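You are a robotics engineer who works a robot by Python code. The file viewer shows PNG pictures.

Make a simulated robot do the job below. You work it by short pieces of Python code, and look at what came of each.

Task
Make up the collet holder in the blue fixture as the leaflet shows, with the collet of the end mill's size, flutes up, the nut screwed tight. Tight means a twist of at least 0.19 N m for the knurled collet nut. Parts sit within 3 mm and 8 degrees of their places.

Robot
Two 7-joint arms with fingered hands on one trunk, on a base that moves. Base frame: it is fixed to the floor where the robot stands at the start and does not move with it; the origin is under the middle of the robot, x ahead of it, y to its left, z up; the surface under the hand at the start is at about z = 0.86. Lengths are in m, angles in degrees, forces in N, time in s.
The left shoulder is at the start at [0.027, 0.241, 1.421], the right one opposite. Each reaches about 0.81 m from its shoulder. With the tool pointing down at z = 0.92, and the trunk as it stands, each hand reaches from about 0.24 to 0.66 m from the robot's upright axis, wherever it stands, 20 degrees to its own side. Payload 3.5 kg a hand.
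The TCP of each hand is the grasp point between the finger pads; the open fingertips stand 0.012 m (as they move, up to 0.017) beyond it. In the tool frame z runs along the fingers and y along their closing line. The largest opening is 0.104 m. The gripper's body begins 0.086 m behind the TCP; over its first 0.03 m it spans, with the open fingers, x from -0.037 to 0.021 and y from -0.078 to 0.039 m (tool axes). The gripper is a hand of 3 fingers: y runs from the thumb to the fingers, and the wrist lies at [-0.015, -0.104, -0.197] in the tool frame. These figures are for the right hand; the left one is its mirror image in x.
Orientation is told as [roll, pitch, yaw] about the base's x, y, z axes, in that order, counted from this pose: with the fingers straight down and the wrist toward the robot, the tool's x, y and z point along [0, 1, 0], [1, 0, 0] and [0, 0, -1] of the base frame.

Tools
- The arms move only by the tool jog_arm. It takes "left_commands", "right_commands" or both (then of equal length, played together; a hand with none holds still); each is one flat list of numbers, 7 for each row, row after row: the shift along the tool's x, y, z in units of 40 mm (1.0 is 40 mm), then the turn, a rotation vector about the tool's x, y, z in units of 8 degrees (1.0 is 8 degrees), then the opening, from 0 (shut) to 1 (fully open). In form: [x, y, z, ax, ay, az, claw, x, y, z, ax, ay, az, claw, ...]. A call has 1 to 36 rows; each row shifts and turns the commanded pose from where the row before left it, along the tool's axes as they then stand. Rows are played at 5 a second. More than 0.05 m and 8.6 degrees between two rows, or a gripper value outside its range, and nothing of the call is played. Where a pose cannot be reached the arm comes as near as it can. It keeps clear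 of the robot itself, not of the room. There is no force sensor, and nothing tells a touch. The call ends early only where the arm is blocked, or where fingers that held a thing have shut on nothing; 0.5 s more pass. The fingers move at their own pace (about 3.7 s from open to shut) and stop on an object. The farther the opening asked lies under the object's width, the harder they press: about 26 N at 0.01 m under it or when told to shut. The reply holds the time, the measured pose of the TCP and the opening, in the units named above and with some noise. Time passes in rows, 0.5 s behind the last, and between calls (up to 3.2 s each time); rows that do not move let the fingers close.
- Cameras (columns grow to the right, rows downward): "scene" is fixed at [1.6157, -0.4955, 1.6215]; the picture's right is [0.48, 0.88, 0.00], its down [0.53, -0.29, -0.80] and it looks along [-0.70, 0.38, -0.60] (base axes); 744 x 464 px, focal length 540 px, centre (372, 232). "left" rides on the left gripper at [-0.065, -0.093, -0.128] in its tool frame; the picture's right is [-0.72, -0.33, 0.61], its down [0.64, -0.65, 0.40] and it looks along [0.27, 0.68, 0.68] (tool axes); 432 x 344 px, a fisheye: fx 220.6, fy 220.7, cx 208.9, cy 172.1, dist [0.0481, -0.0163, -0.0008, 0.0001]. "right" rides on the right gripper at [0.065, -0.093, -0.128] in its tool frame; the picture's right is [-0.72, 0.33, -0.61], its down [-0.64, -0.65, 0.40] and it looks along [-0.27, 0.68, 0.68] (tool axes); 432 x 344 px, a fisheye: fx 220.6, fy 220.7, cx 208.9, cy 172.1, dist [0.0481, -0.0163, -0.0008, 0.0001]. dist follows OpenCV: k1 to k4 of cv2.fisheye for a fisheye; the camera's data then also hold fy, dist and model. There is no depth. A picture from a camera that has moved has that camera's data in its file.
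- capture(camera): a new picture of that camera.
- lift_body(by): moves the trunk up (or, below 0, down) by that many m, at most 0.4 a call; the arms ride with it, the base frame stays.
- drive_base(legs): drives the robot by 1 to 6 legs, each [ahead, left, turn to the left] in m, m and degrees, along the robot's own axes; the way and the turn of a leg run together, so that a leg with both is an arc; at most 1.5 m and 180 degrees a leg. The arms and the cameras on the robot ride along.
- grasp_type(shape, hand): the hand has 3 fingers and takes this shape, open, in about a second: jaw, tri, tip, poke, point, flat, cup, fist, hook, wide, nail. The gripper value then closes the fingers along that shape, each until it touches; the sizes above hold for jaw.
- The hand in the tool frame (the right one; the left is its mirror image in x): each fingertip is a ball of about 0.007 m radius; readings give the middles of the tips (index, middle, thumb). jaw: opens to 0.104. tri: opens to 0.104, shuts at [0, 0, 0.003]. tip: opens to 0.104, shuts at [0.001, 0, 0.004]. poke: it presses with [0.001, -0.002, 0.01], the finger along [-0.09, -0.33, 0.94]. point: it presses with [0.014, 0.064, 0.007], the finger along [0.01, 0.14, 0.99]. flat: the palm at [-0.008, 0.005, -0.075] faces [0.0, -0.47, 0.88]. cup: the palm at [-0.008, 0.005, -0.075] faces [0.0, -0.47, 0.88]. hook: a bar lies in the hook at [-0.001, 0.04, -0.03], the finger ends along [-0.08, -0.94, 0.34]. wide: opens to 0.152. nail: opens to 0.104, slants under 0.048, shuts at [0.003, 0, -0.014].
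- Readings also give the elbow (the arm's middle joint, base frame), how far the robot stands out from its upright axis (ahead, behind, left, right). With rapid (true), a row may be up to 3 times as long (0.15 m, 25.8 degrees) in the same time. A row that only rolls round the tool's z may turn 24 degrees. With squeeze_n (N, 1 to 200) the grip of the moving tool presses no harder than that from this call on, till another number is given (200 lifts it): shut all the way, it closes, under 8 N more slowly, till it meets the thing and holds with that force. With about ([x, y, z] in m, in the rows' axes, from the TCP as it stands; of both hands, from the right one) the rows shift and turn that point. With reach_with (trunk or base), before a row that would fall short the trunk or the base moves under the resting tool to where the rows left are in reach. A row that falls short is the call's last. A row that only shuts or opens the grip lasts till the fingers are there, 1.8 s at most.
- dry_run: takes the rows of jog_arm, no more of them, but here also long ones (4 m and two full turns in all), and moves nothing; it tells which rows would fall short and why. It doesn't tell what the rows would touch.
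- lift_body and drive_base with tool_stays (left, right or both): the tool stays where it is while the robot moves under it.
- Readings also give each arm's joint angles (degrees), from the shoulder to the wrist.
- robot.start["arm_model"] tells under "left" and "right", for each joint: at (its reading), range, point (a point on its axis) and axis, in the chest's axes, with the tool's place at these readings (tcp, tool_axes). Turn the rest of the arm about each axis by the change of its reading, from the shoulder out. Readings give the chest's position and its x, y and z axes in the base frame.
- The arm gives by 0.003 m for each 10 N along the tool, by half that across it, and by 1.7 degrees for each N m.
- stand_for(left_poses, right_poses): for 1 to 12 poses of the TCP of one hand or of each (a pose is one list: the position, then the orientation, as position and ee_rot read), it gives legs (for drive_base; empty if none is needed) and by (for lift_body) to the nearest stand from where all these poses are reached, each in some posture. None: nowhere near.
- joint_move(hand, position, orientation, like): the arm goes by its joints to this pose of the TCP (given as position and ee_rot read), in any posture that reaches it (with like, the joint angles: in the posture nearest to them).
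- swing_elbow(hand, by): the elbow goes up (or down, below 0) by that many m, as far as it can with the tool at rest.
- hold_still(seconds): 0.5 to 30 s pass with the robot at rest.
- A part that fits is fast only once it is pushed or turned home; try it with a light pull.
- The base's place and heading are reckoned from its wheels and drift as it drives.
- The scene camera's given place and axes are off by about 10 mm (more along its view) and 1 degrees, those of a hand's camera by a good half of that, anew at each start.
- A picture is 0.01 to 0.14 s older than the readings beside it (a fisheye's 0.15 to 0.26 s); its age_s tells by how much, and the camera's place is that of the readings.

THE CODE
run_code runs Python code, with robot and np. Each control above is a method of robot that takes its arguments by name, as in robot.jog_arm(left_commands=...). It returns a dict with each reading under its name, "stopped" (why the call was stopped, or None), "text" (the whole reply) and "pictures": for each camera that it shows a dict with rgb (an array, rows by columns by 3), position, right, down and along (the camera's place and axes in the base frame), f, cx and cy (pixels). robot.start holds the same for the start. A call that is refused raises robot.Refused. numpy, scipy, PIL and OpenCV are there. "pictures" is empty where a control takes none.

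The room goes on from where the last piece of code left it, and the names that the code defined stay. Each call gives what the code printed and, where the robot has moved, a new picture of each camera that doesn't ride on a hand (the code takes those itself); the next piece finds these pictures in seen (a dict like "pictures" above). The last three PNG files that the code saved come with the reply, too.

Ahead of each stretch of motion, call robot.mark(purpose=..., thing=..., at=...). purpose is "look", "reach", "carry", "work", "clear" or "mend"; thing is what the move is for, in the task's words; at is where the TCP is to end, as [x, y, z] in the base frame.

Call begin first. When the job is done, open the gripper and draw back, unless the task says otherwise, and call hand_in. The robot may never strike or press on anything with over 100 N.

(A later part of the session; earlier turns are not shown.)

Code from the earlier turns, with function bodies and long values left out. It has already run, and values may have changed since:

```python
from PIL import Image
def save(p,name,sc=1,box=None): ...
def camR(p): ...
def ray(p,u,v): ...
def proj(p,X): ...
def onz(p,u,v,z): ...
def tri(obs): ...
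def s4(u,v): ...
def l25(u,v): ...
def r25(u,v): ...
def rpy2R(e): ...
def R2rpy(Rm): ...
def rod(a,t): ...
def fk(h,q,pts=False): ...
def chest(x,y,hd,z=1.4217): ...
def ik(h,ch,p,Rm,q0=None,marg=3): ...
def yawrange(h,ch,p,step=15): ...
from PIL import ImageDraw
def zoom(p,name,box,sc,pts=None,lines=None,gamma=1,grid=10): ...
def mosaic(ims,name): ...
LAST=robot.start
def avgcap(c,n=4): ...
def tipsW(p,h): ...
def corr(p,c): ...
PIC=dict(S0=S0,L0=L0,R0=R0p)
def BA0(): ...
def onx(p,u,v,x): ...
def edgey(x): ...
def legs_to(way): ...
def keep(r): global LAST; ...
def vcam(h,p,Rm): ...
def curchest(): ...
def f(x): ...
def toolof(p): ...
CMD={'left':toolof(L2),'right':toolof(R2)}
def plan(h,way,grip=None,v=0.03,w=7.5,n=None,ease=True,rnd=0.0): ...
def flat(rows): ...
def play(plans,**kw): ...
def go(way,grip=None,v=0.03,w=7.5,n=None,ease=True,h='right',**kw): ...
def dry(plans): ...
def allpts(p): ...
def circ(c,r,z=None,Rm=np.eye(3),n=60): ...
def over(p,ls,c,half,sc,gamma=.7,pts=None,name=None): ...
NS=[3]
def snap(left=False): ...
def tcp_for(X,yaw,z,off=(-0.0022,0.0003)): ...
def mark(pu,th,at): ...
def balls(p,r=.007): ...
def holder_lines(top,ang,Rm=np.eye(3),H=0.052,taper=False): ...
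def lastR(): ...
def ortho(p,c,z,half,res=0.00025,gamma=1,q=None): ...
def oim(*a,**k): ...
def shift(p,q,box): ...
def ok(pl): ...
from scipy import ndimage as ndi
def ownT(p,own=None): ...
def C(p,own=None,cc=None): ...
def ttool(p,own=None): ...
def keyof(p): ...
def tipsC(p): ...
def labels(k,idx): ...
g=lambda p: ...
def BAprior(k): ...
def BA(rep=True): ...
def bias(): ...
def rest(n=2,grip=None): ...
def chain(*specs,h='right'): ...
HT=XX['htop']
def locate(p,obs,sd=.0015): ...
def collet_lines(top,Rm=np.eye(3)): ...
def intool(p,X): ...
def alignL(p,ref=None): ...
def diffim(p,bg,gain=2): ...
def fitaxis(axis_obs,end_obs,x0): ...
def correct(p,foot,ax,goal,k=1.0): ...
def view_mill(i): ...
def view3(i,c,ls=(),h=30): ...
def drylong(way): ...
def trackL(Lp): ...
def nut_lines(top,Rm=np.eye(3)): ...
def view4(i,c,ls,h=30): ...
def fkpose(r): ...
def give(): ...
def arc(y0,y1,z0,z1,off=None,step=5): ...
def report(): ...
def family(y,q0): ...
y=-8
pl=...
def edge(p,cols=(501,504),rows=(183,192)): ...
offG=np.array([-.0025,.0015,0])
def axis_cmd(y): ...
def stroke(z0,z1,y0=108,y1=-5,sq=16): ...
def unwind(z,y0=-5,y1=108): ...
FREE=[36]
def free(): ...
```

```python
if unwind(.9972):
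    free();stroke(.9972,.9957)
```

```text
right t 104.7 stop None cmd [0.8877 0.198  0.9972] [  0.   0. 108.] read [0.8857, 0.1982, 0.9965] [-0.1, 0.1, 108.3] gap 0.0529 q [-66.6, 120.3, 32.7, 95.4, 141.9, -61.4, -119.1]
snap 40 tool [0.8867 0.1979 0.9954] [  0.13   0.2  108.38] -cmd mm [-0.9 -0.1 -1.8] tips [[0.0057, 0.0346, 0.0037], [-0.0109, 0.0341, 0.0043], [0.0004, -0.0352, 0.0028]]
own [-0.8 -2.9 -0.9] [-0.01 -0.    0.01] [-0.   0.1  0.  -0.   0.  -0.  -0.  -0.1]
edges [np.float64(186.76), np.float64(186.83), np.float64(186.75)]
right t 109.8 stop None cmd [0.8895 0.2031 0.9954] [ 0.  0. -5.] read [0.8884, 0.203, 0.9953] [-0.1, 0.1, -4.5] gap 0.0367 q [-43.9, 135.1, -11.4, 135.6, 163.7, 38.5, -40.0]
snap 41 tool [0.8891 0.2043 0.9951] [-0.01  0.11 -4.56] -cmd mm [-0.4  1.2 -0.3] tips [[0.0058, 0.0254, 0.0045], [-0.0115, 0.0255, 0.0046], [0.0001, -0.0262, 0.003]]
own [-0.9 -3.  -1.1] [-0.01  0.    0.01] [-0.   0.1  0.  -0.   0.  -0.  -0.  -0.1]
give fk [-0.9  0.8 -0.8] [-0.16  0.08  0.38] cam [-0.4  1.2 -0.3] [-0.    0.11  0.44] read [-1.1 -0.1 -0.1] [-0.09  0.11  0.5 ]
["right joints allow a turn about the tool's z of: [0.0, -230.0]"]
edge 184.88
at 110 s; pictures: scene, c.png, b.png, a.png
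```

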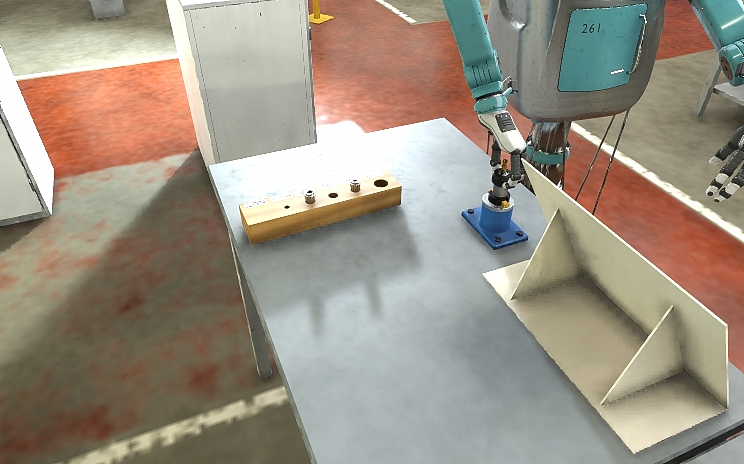

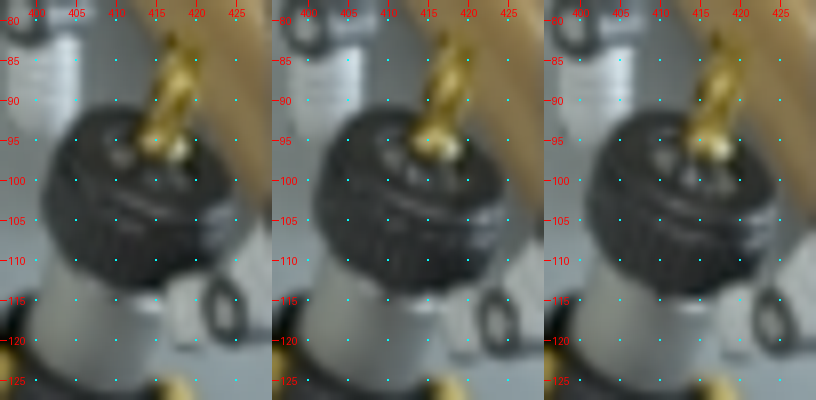

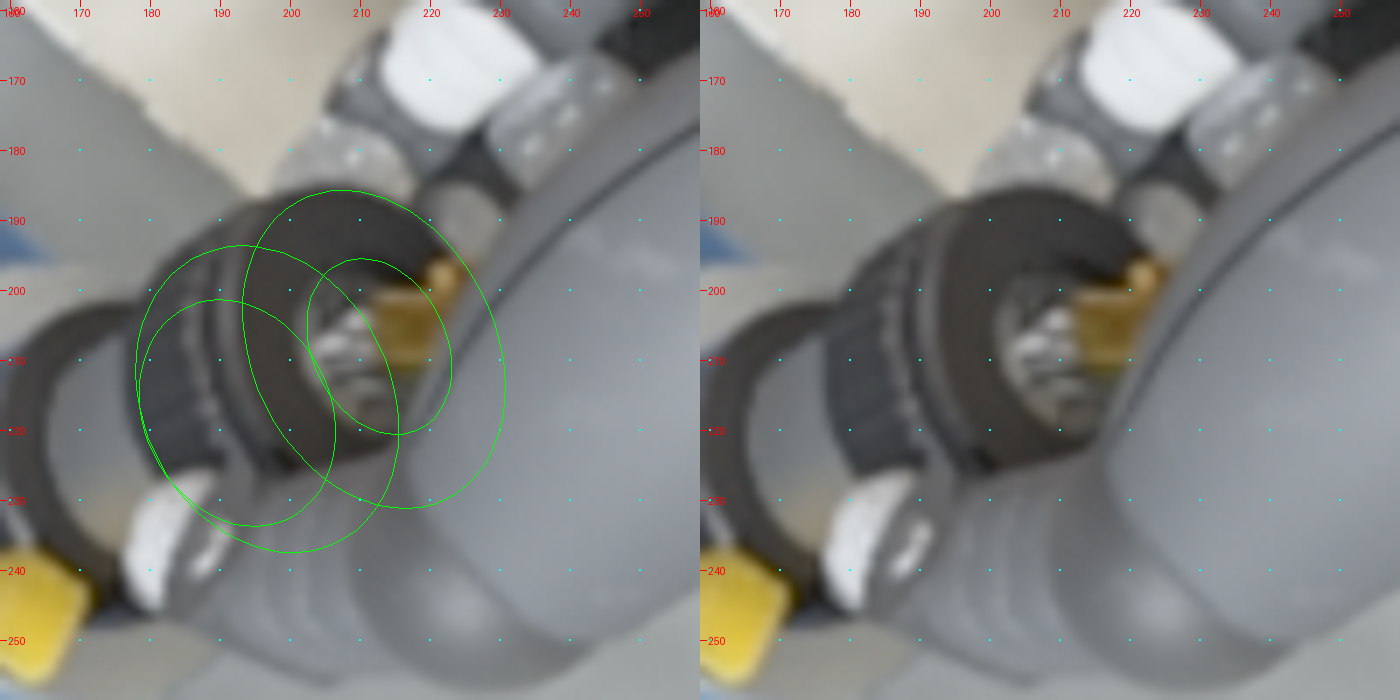

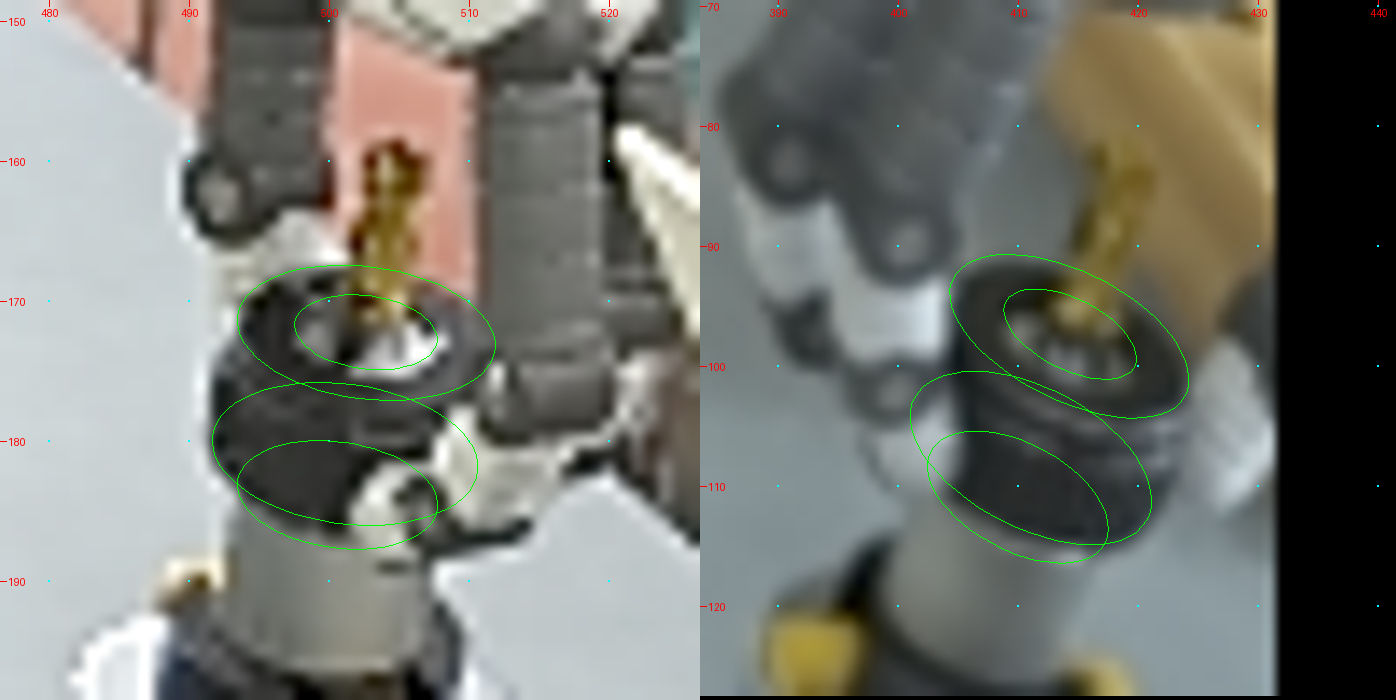

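```python
def nutfit(p,z0=None):
    # fit the nut's place in the tool frame to its outline in the hand picture
    g=ndi.gaussian_filter(p['rgbf'].mean(2),.5);t=ttool(p);q=C(p)
    def score(x):
        s=0
        for z,r,a0,a1,w in[(0,.0188,35,110,1),(.0215,.0200,-25,25,1)]:
            a=np.radians(np.linspace(a0,a1,30));f=lambda rr:ndi.map_coordinates(g,proj(q,t[0]+(x+np.stack([rr*np.cos(a),rr*np.sin(a),z+0*a],1))@t[1].T).T[::-1],order=1)
            s+=w*np.mean(np.log(f(r+.0008))-np.log(f(r-.0008)))
        return -s
    from scipy.optimize import minimize
    z=intool(p,np.r_[HT[:2],z0 or 1.003])[2]
    best=min(((score(np.array([a,b,z])),a,b) for a in np.arange(-.006,.001,.0005) for b in np.arange(-.002,.0055,.0005)))
    s=minimize(lambda v:score(np.r_[v/1000,z]),np.array(best[1:])*1000,method='Nelder-Mead');return np.r_[s.x/1000,z]
def knurl(p):
    x=nutfit(p);t=ttool(p);A,Z=np.meshgrid(np.radians(np.arange(-80,10,.25)),np.arange(.004,.023,.00025))
    X=x+np.stack([.02*np.cos(A),.02*np.sin(A),Z],-1).reshape(-1,3)
    g=ndi.map_coordinates(p['rgbf'].mean(2),proj(C(p),t[0]+X@t[1].T).T[::-1],order=3).reshape(A.shape)
    return g,x
def knurls(ks,name='c.png'):
    ims=[]
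    for k in ks:
        g,x=knurl(PIC['R%d'%k]);print(k,(x*1000).round(1));h=g-ndi.gaussian_filter1d(g,20,axis=1);ims.append(np.clip(128+h*22,0,255));ims.append(np.zeros((3,g.shape[1])))
    im=Image.fromarray(np.concatenate(ims).astype(np.uint8));im=im.resize((im.width*3,im.height*2),Image.BICUBIC).convert('RGB');d=ImageDraw.Draw(im)
    for i in range(9): d.line([(i*120,0),(i*120,im.height)],fill='red');d.text((i*120+3,2),str(-80+10*i),fill='yellow')
    im.save(name)
def snapR(n=12):
    NS[0]+=1;i=NS[0];p=avgcap('right',n);p['cmd']=dict(CMD);PIC['R%d'%i]=p;globals()['R%d'%i]=p;give();print(i,LAST['right_fingertips']);return i
def turn(y0,y1,z0,z1,w=8,**kw):
    pl=chain(dict(way=arc(y0,y1,z0,z1,offG),w=w))
    if ok(pl): play(pl,**kw);return snapR()
if unwind(.9968):
    free()
    play(chain(dict(way=[(tcp_for(axis_cmd(108),108,.9968,offG),[0,0,108])],grip=.25,n=1),rest(3)),squeeze_n=16);a=snapR()
    b=turn(108,-5,.9968,.9955)
    knurls([37,39,41,a,b])
```

```text
right t 114.9 stop None cmd [0.8877 0.198  0.9968] [  0.   0. 108.] read [0.8871, 0.1978, 0.997] [0.0, 0.2, 108.1] gap 0.0519 q [-67.1, 119.4, 34.2, 95.7, 140.4, -62.0, -117.6]
snap 42 tool [0.8867 0.1977 0.9961] [  0.19   0.28 108.14] -cmd mm [-1.  -0.3 -0.7] tips [[0.006, 0.0338, 0.0042], [-0.0104, 0.0342, 0.0031], [0.0, -0.0355, 0.0029]]
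own [-0.5 -2.8 -1.1] [-0.01 -0.    0.01] [-0.   0.1  0.  -0.   0.  -0.  -0.  -0.1]
edges [np.float64(186.76), np.float64(186.83), np.float64(186.75), np.float64(186.92)]
right t 116.5 stop None cmd [0.8877 0.198  0.9968] [  0.   0. 108.] read [0.8863, 0.1975, 0.9961] [0.0, 0.2, 108.1] gap 0.037 q [-67.1, 119.4, 34.3, 95.7, 140.4, -62.0, -117.6]
give fk [-0.7  0.3 -0.5] [-0.29 -0.1   0.04] cam [-0.9  0.3 -0.8] [-0.28  0.11  0.15] read [-1.4 -0.5 -0.7] [-0.19 -0.06  0.1 ]
43 [[0.0052, 0.0249, 0.0042], [-0.0112, 0.0251, 0.0051], [-0.0007, -0.0251, 0.0017]]
right t 120.2 stop None cmd [0.8895 0.2031 0.9955] [ 0.  0. -5.] read [0.8881, 0.2038, 0.9962] [-0.1, 0.0, -4.8] gap 0.0363 q [-44.8, 139.4, -13.0, 135.8, 159.5, 40.1, -32.7]
give fk [-0.6  1.   0.3] [-0.11 -0.16  0.3 ] cam [0.2 0.1 0.9] [ 0.08 -0.1   0.11] read [-1.4  0.7  0.7] [-0.1   0.01  0.2 ]
44 [[0.0052, 0.0249, 0.0042], [-0.0112, 0.0251, 0.0051], [0.0006, -0.0249, 0.0029]]
37 [-3.7  3.7 -6.7]
39 [-2.9  3.3 -8.1]
41 [-2.8  3.1 -7.9]
43 [-3.4  4.1 -7. ]
44 [-3.3  3.3 -6.6]
at 120 s; pictures: scene, c.png
```

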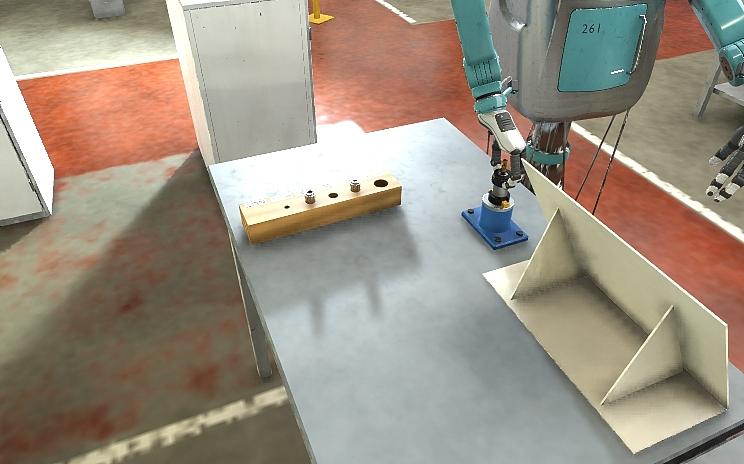

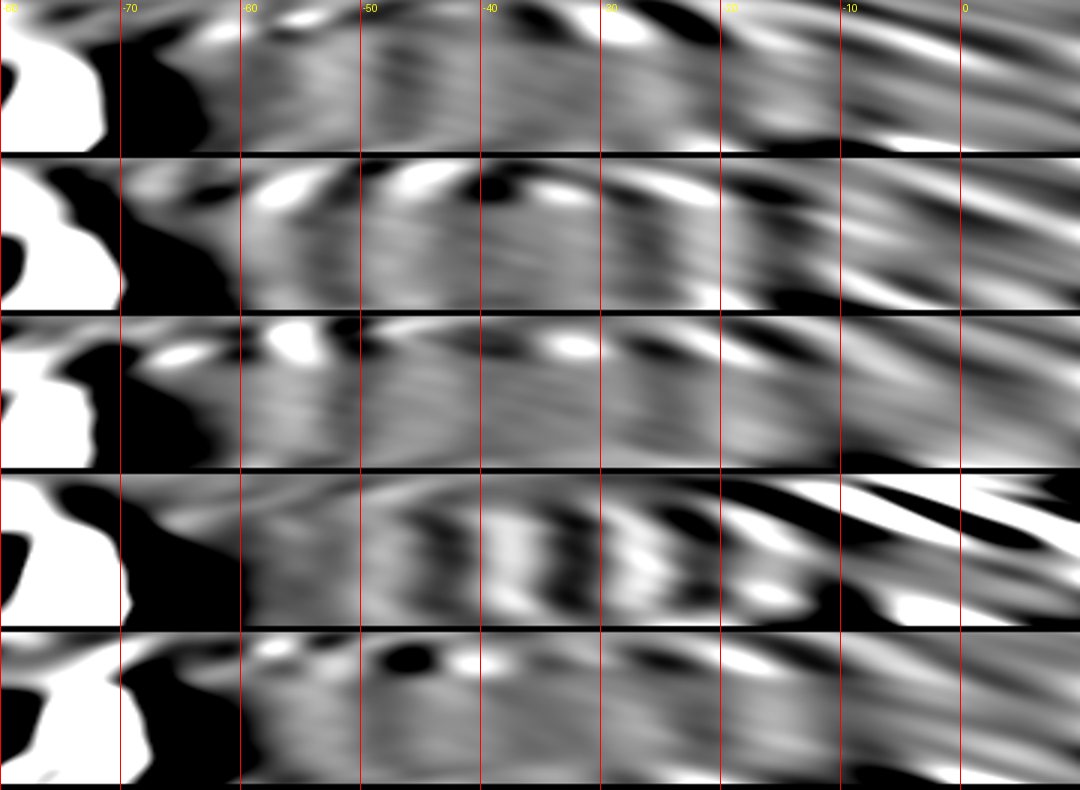

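```python
def depth(k):
    p=PIC['L%d'%k];g=p['rgbf'].mean(2);q=C(p);out=[]
    # height of the nut's top rim (far edge) and of its lower edge, as the left camera sees them
    v=q['position']-HT;a0=np.arctan2(v[1],v[0])
    for r,angs,zs,sg in[(.019,a0+np.radians(np.linspace(-150,-115,15)),np.arange(.995,1.012,.0001),1),(.02,a0+np.radians(np.linspace(-40,-5,15)),np.arange(.974,.990,.0001),-1)]:
        pr=np.array([ndi.map_coordinates(g,proj(q,np.stack([HT[0]+r*np.cos(angs),HT[1]+r*np.sin(angs),z+0*angs],1)).T[::-1],order=1).mean() for z in zs])
        d=np.maximum(sg*ndi.gaussian_filter1d(pr,8,order=1),0)**3;out.append(round(float((d*zs).sum()/d.sum()*1000),2))
    return out
if unwind(.9965):
    free();print([depth(k) for k in FREE]);stroke(.9965,.995)
```

```text
right t 125.2 stop None cmd [0.8877 0.198  0.9965] [  0.   0. 108.] read [0.8864, 0.1983, 0.9965] [0.0, 0.4, 108.4] gap 0.0528 q [-65.1, 120.9, 31.0, 95.8, 142.5, -60.9, -119.3]
snap 45 tool [0.8884 0.1984 0.9952] [  0.01   0.47 108.38] -cmd mm [ 0.7  0.4 -1.3] tips [[0.0058, 0.0339, 0.0042], [-0.0106, 0.0341, 0.0038], [-0.0004, -0.0358, 0.0035]]
own [-0.9 -3.1 -0.9] [-0.01 -0.    0.01] [-0.   0.1  0.  -0.   0.  -0.  -0.  -0.1]
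edges [np.float64(186.76), np.float64(186.83), np.float64(186.75), np.float64(186.92), np.float64(187.07)]
[[1005.19, 982.82], [1004.24, 982.58], [1003.55, 981.72], [1003.32, 981.76], [1003.18, 981.36]]
right t 130.2 stop None cmd [0.8895 0.2031 0.9947] [ 0.  0. -5.] read [0.8885, 0.2039, 0.9944] [-0.3, -0.1, -4.8] gap 0.036 q [-43.9, 134.8, -11.3, 135.7, 164.2, 38.8, -40.7]
snap 46 tool [0.8901 0.2033 0.9945] [-0.17 -0.07 -4.7 ] -cmd mm [ 0.6  0.2 -0.2] tips [[0.0059, 0.0235, 0.0038], [-0.0103, 0.0243, 0.0041], [0.0014, -0.0247, 0.0032]]
own [-0.  -4.1 -1. ] [-0.01  0.    0.01] [-0.1  0.1  0.  -0.   0.  -0.  -0.  -0.1]
give fk [-1.1  1.2  0.1] [-0.42  0.04  0.23] cam [ 0.6  0.2 -0.2] [-0.17 -0.05  0.3 ] read [-1.   0.8 -0.3] [-0.31 -0.07  0.2 ]
["right joints allow a turn about the tool's z of: [0.0, -230.0]"]
edge 187.36
at 130 s; pictures: scene, c.png, b.png, a.png
```

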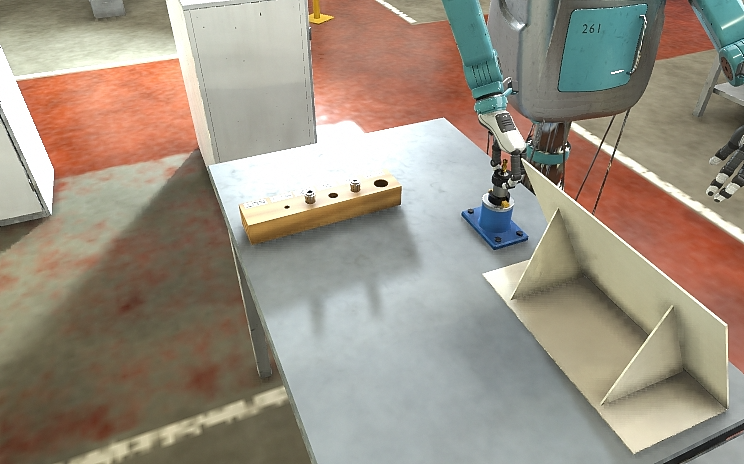

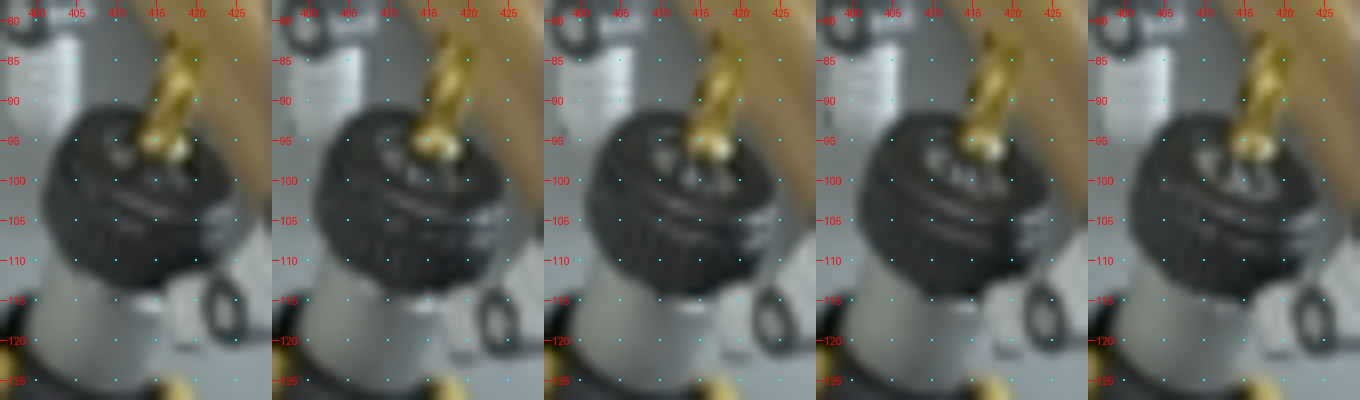

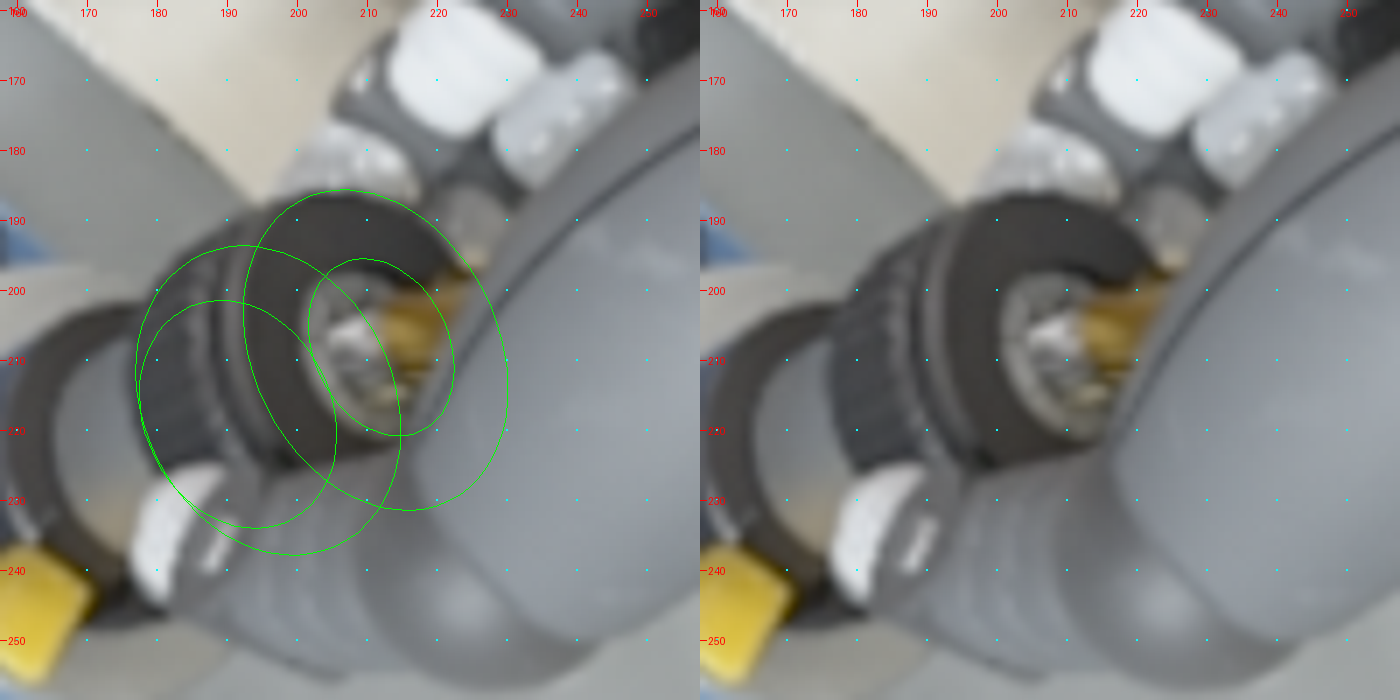

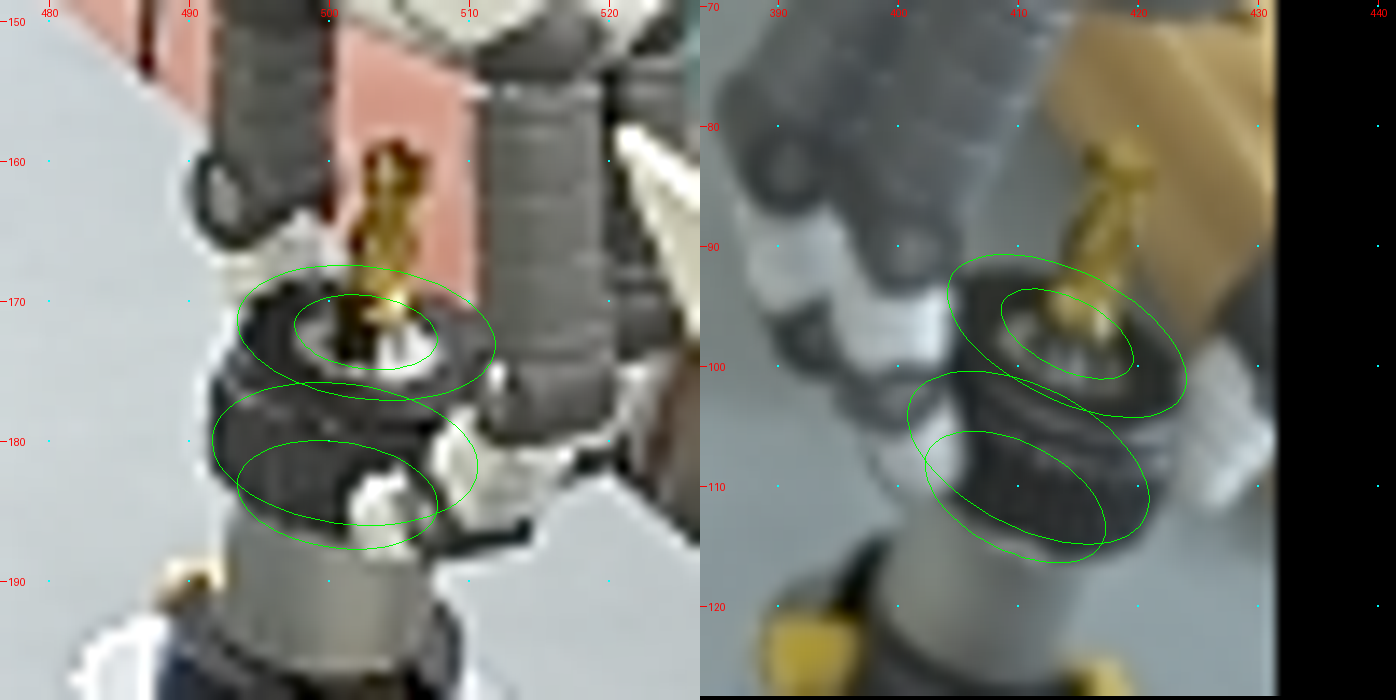

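```python
if unwind(.996):
    free();print([depth(k) for k in FREE]);stroke(.996,.9947)
```

```text
right t 135.3 stop None cmd [0.8877 0.198  0.996 ] [  0.   0. 108.] read [0.8868, 0.1993, 0.9965] [0.0, 0.2, 108.4] gap 0.0527 q [-66.9, 120.1, 33.4, 95.5, 141.2, -61.7, -118.5]
snap 47 tool [0.8866 0.1986 0.9949] [  0.16   0.22 108.42] -cmd mm [-1.1  0.6 -1.1] tips [[0.0069, 0.0338, 0.0039], [-0.0113, 0.0341, 0.0041], [0.0004, -0.0352, 0.0027]]
own [ 1.  -4.3 -0.4] [-0.03 -0.02  0.01] [ 0.   0.1  0.  -0.1 -0.  -0.  -0.1 -0. ]
edges [np.float64(186.76), np.float64(186.83), np.float64(186.75), np.float64(186.92), np.float64(187.07), np.float64(187.06)]
[[1005.19, 982.82], [1004.24, 982.58], [1003.55, 981.72], [1003.32, 981.76], [1003.18, 981.36], [1002.36, 980.84]]
right t 140.2 stop None cmd [0.8895 0.2031 0.9944] [ 0.  0. -5.] read [0.8877, 0.2023, 0.9947] [-0.3, -0.2, -4.6] gap 0.036 q [-45.7, 138.9, -12.6, 135.4, 159.6, 40.4, -33.3]
snap 48 tool [0.8881 0.2016 0.9933] [-0.12 -0.12 -4.71] -cmd mm [-1.4 -1.5 -1.1] tips [[0.0076, 0.0252, 0.0034], [-0.0109, 0.0257, 0.0042], [0.0009, -0.0252, 0.0031]]
own [ 0.6 -4.  -0.9] [-0.02 -0.01  0.01] [-0.   0.1  0.  -0.   0.  -0.  -0.  -0. ]
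give fk [-1.3  0.3 -0.6] [-0.25 -0.11  0.3 ] cam [-1.4 -1.5 -1.1] [-0.13 -0.1   0.29] read [-1.8 -0.8  0.3] [-0.32 -0.17  0.4 ]
["right joints allow a turn about the tool's z of: [0.0, -230.0]"]
edge 185.9
at 140 s; pictures: scene, c.png, b.png, a.png
```

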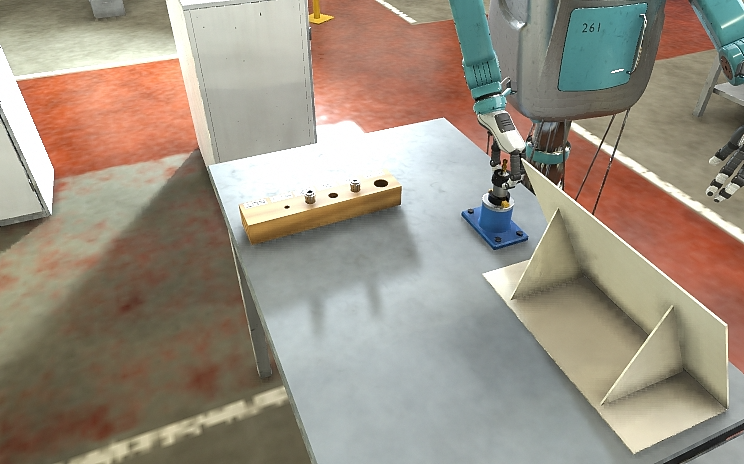

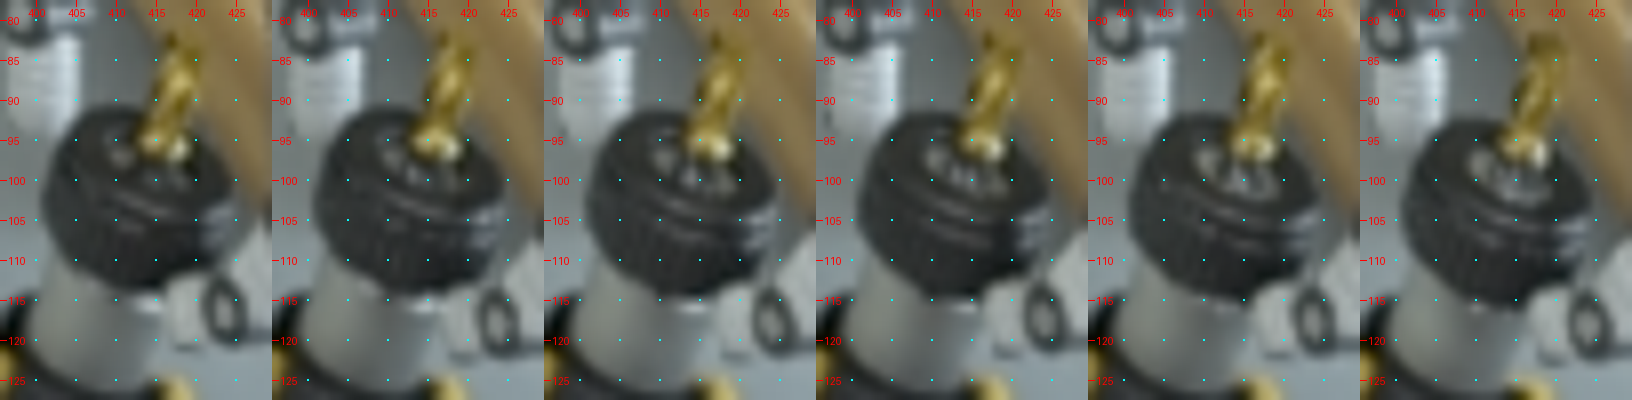

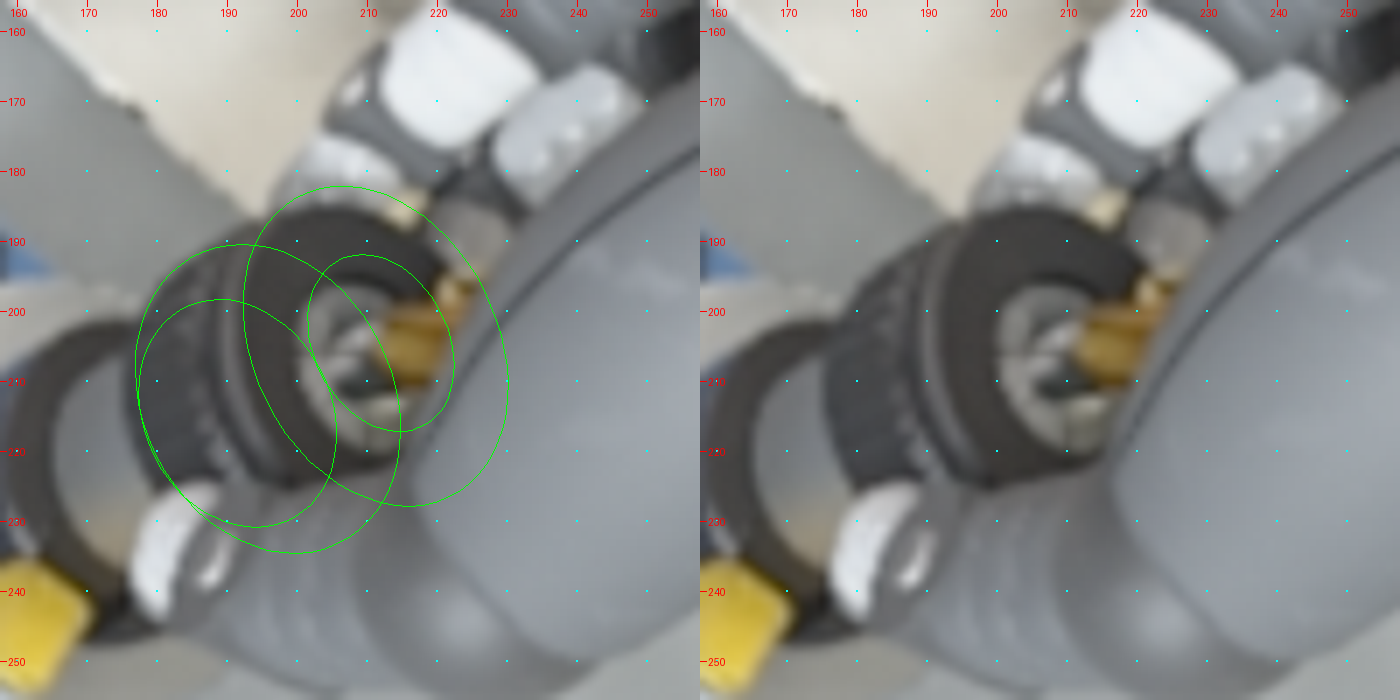

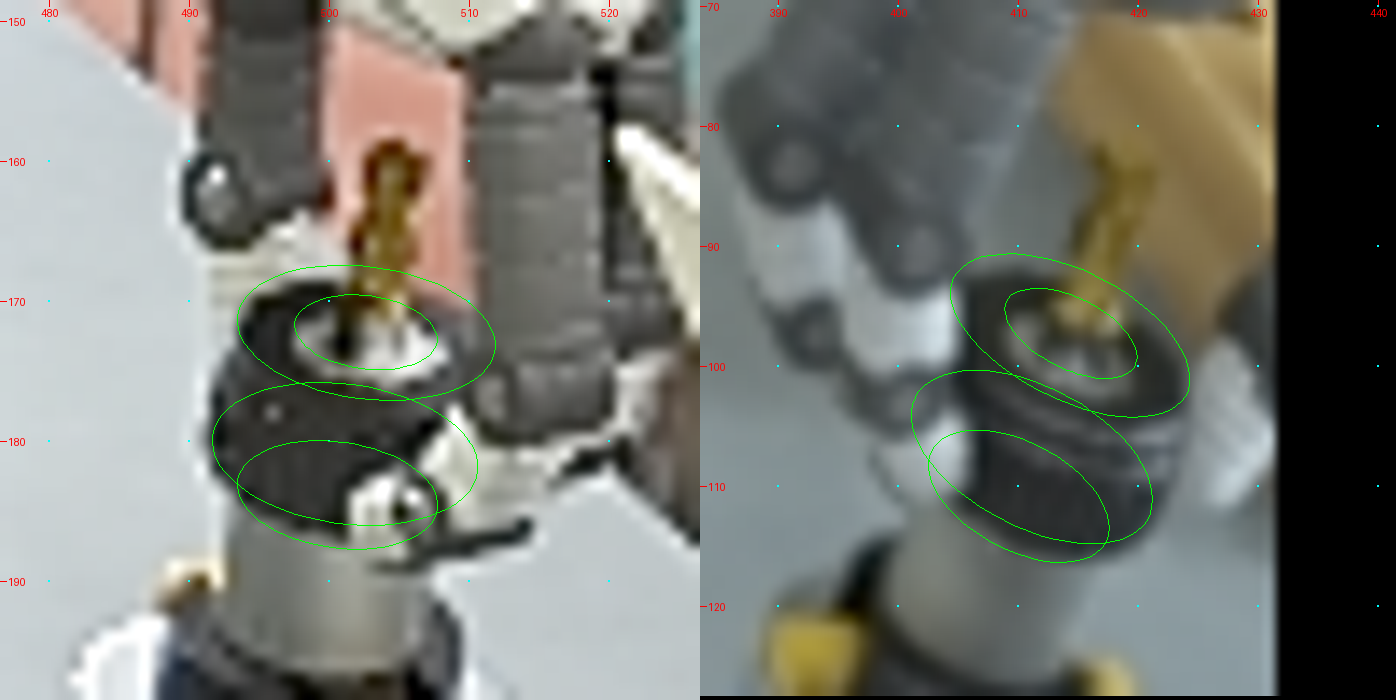

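```python
if unwind(.9955):
    free();print([depth(k) for k in FREE]);stroke(.9955,.9944,sq=24)
```

```text
right t 145.2 stop None cmd [0.8877 0.198  0.9955] [  0.   0. 108.] read [0.8864, 0.1975, 0.9944] [-0.1, 0.3, 108.4] gap 0.0535 q [-66.5, 120.5, 32.4, 95.2, 142.0, -61.4, -119.3]
snap 49 tool [0.8885 0.1975 0.9958] [ -0.11   0.23 108.42] -cmd mm [ 0.8 -0.5  0.3] tips [[0.0058, 0.034, 0.0035], [-0.011, 0.0345, 0.0044], [0.0004, -0.0354, 0.0022]]
own [ 0.6 -3.6 -0.8] [-0.02 -0.01  0.01] [-0.   0.1  0.  -0.1  0.  -0.  -0.  -0. ]
edges [np.float64(186.76), np.float64(186.83), np.float64(186.75), np.float64(186.92), np.float64(187.07), np.float64(187.06), np.float64(186.93)]
[[1005.19, 982.82], [1004.24, 982.58], [1003.55, 981.72], [1003.32, 981.76], [1003.18, 981.36], [1002.36, 980.84], [1002.0, 980.62]]
right t 150.2 stop None cmd [0.8895 0.2031 0.9941] [ 0.  0. -5.] read [0.8887, 0.2035, 0.9947] [-0.3, -0.1, -4.7] gap 0.0343 q [-44.3, 135.6, -11.5, 135.6, 163.0, 39.1, -39.1]
snap 50 tool [0.8885 0.2037 0.9934] [-0.   -0.14 -4.7 ] -cmd mm [-1.1  0.5 -0.7] tips [[0.0063, 0.0253, 0.0037], [-0.0112, 0.0254, 0.004], [0.0009, -0.0244, 0.0019]]
own [ 0.5 -3.8 -0.9] [-0.02 -0.01  0.01] [-0.   0.1  0.  -0.   0.  -0.1 -0.  -0. ]
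give fk [-0.7  0.2  1.2] [-0.31 -0.13  0.39] cam [-1.1  0.5 -0.7] [-0.02 -0.14  0.3 ] read [-0.8  0.4  0.6] [-0.31 -0.07  0.3 ]
["right joints allow a turn about the tool's z of: [0.0, -230.0]"]
edge 183.16
at 150 s; pictures: scene, c.png, b.png, a.png
```

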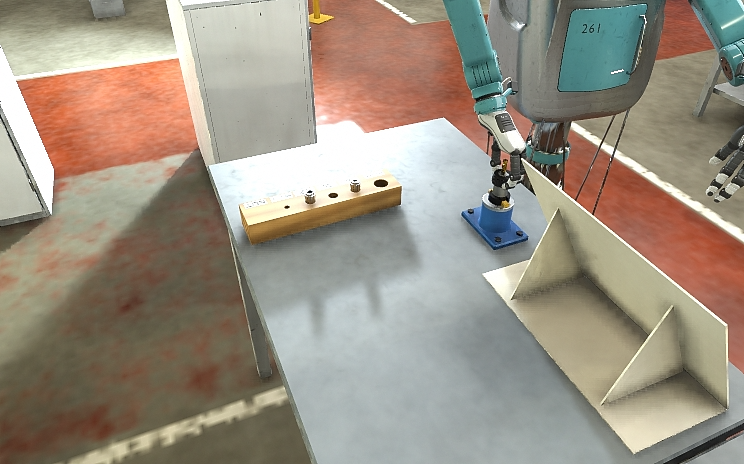

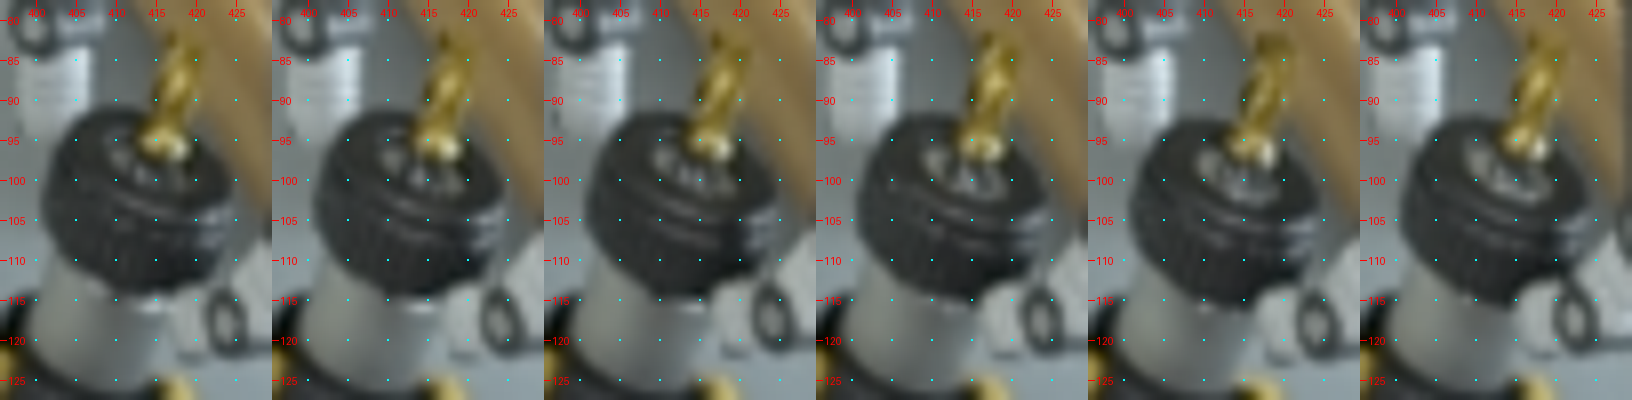

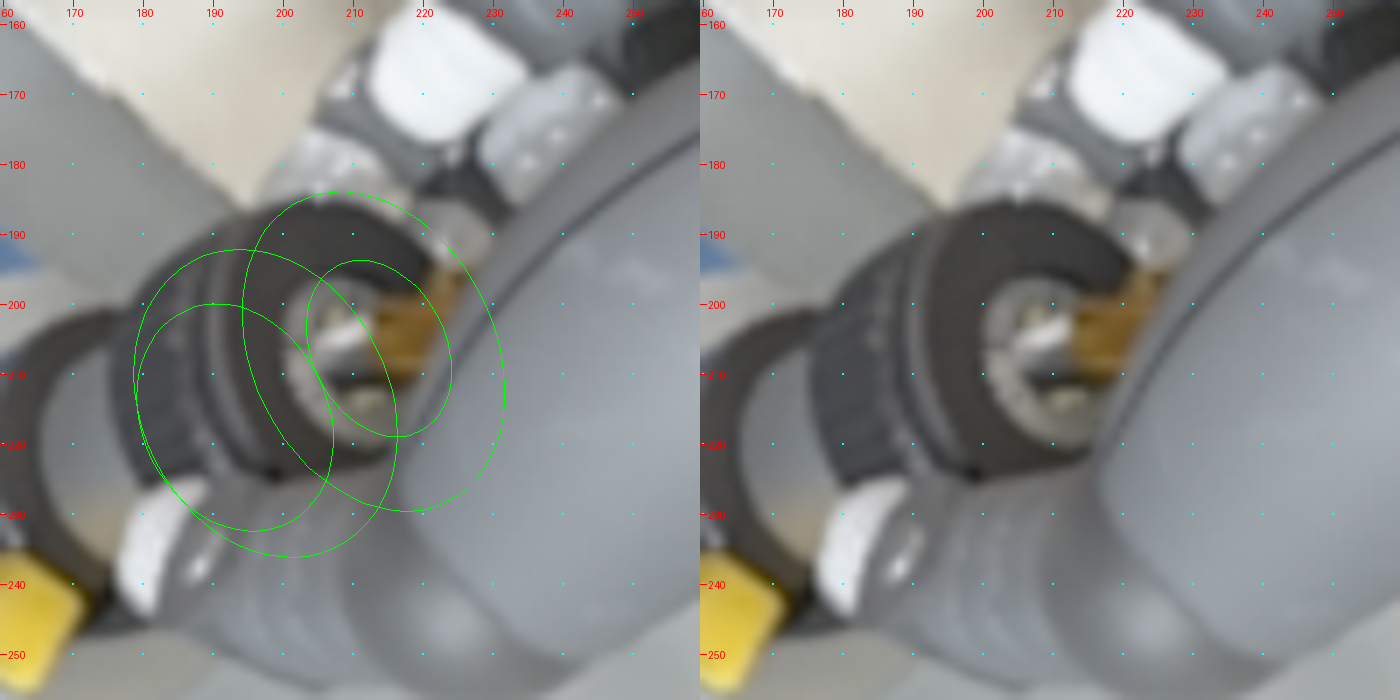

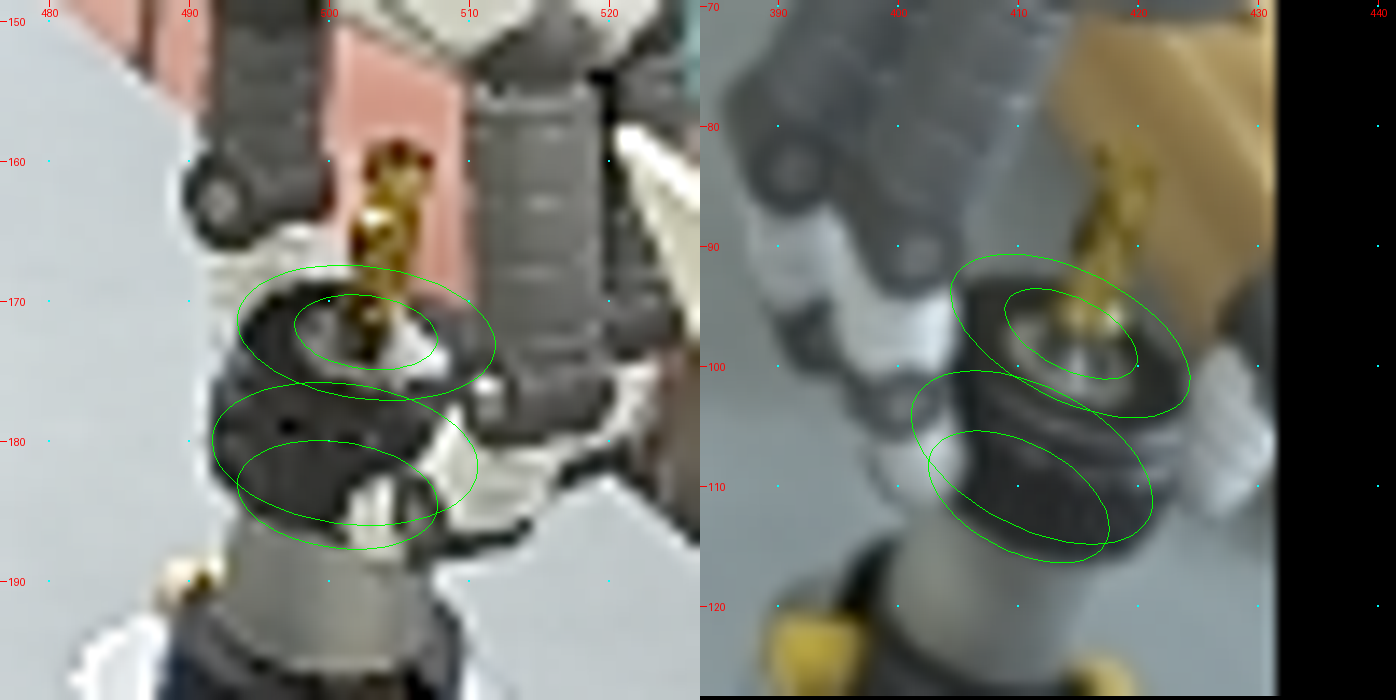

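```python
if unwind(.995):
    free();print([depth(k) for k in FREE]);stroke(.995,.994,sq=24)
```

```text
right t 155.1 stop None cmd [0.8877 0.198  0.995 ] [  0.   0. 108.] read [0.8857, 0.1979, 0.995] [0.2, 0.3, 108.5] gap 0.0531 q [-67.4, 120.1, 34.0, 95.2, 140.9, -62.0, -118.4]
snap 51 tool [0.8869 0.1966 0.9943] [  0.34   0.26 108.46] -cmd mm [-0.8 -1.4 -0.7] tips [[0.0065, 0.0339, 0.0045], [-0.0113, 0.0342, 0.0039], [0.0001, -0.0352, 0.003]]
own [ 0.6 -3.8 -0.8] [-0.02 -0.01  0.01] [-0.   0.1  0.  -0.1  0.  -0.  -0.  -0. ]
edges [np.float64(186.76), np.float64(186.83), np.float64(186.75), np.float64(186.92), np.float64(187.07), np.float64(187.06), np.float64(186.93), np.float64(187.25)]
[[1005.19, 982.82], [1004.24, 982.58], [1003.55, 981.72], [1003.32, 981.76], [1003.18, 981.36], [1002.36, 980.84], [1002.0, 980.62], [1001.11, 980.08]]
right t 160.3 stop None cmd [0.8895 0.2031 0.9937] [ 0.  0. -5.] read [0.8885, 0.2044, 0.9936] [-0.1, -0.1, -4.8] gap 0.0345 q [-45.1, 137.6, -12.0, 135.6, 161.2, 39.9, -35.5]
snap 52 tool [0.8897 0.2055 0.9936] [ 0.19  0.01 -4.9 ] -cmd mm [ 0.2  2.4 -0.1] tips [[0.006, 0.0252, 0.0043], [-0.0111, 0.0259, 0.0039], [0.0012, -0.0233, 0.0022]]
own [ 0.4 -3.9 -0.9] [-0.02 -0.01  0.01] [-0.   0.1  0.  -0.   0.  -0.  -0.  -0. ]
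give fk [-0.8  2.4  0.8] [-0.09 -0.13  0.12] cam [ 0.2  2.4 -0.1] [ 0.19 -0.01  0.1 ] read [-1.   1.3 -0.1] [-0.11 -0.09  0.2 ]
["right joints allow a turn about the tool's z of: [0.0, -230.0]"]
edge 184.29
at 160 s; pictures: scene, c.png, b.png, a.png
```

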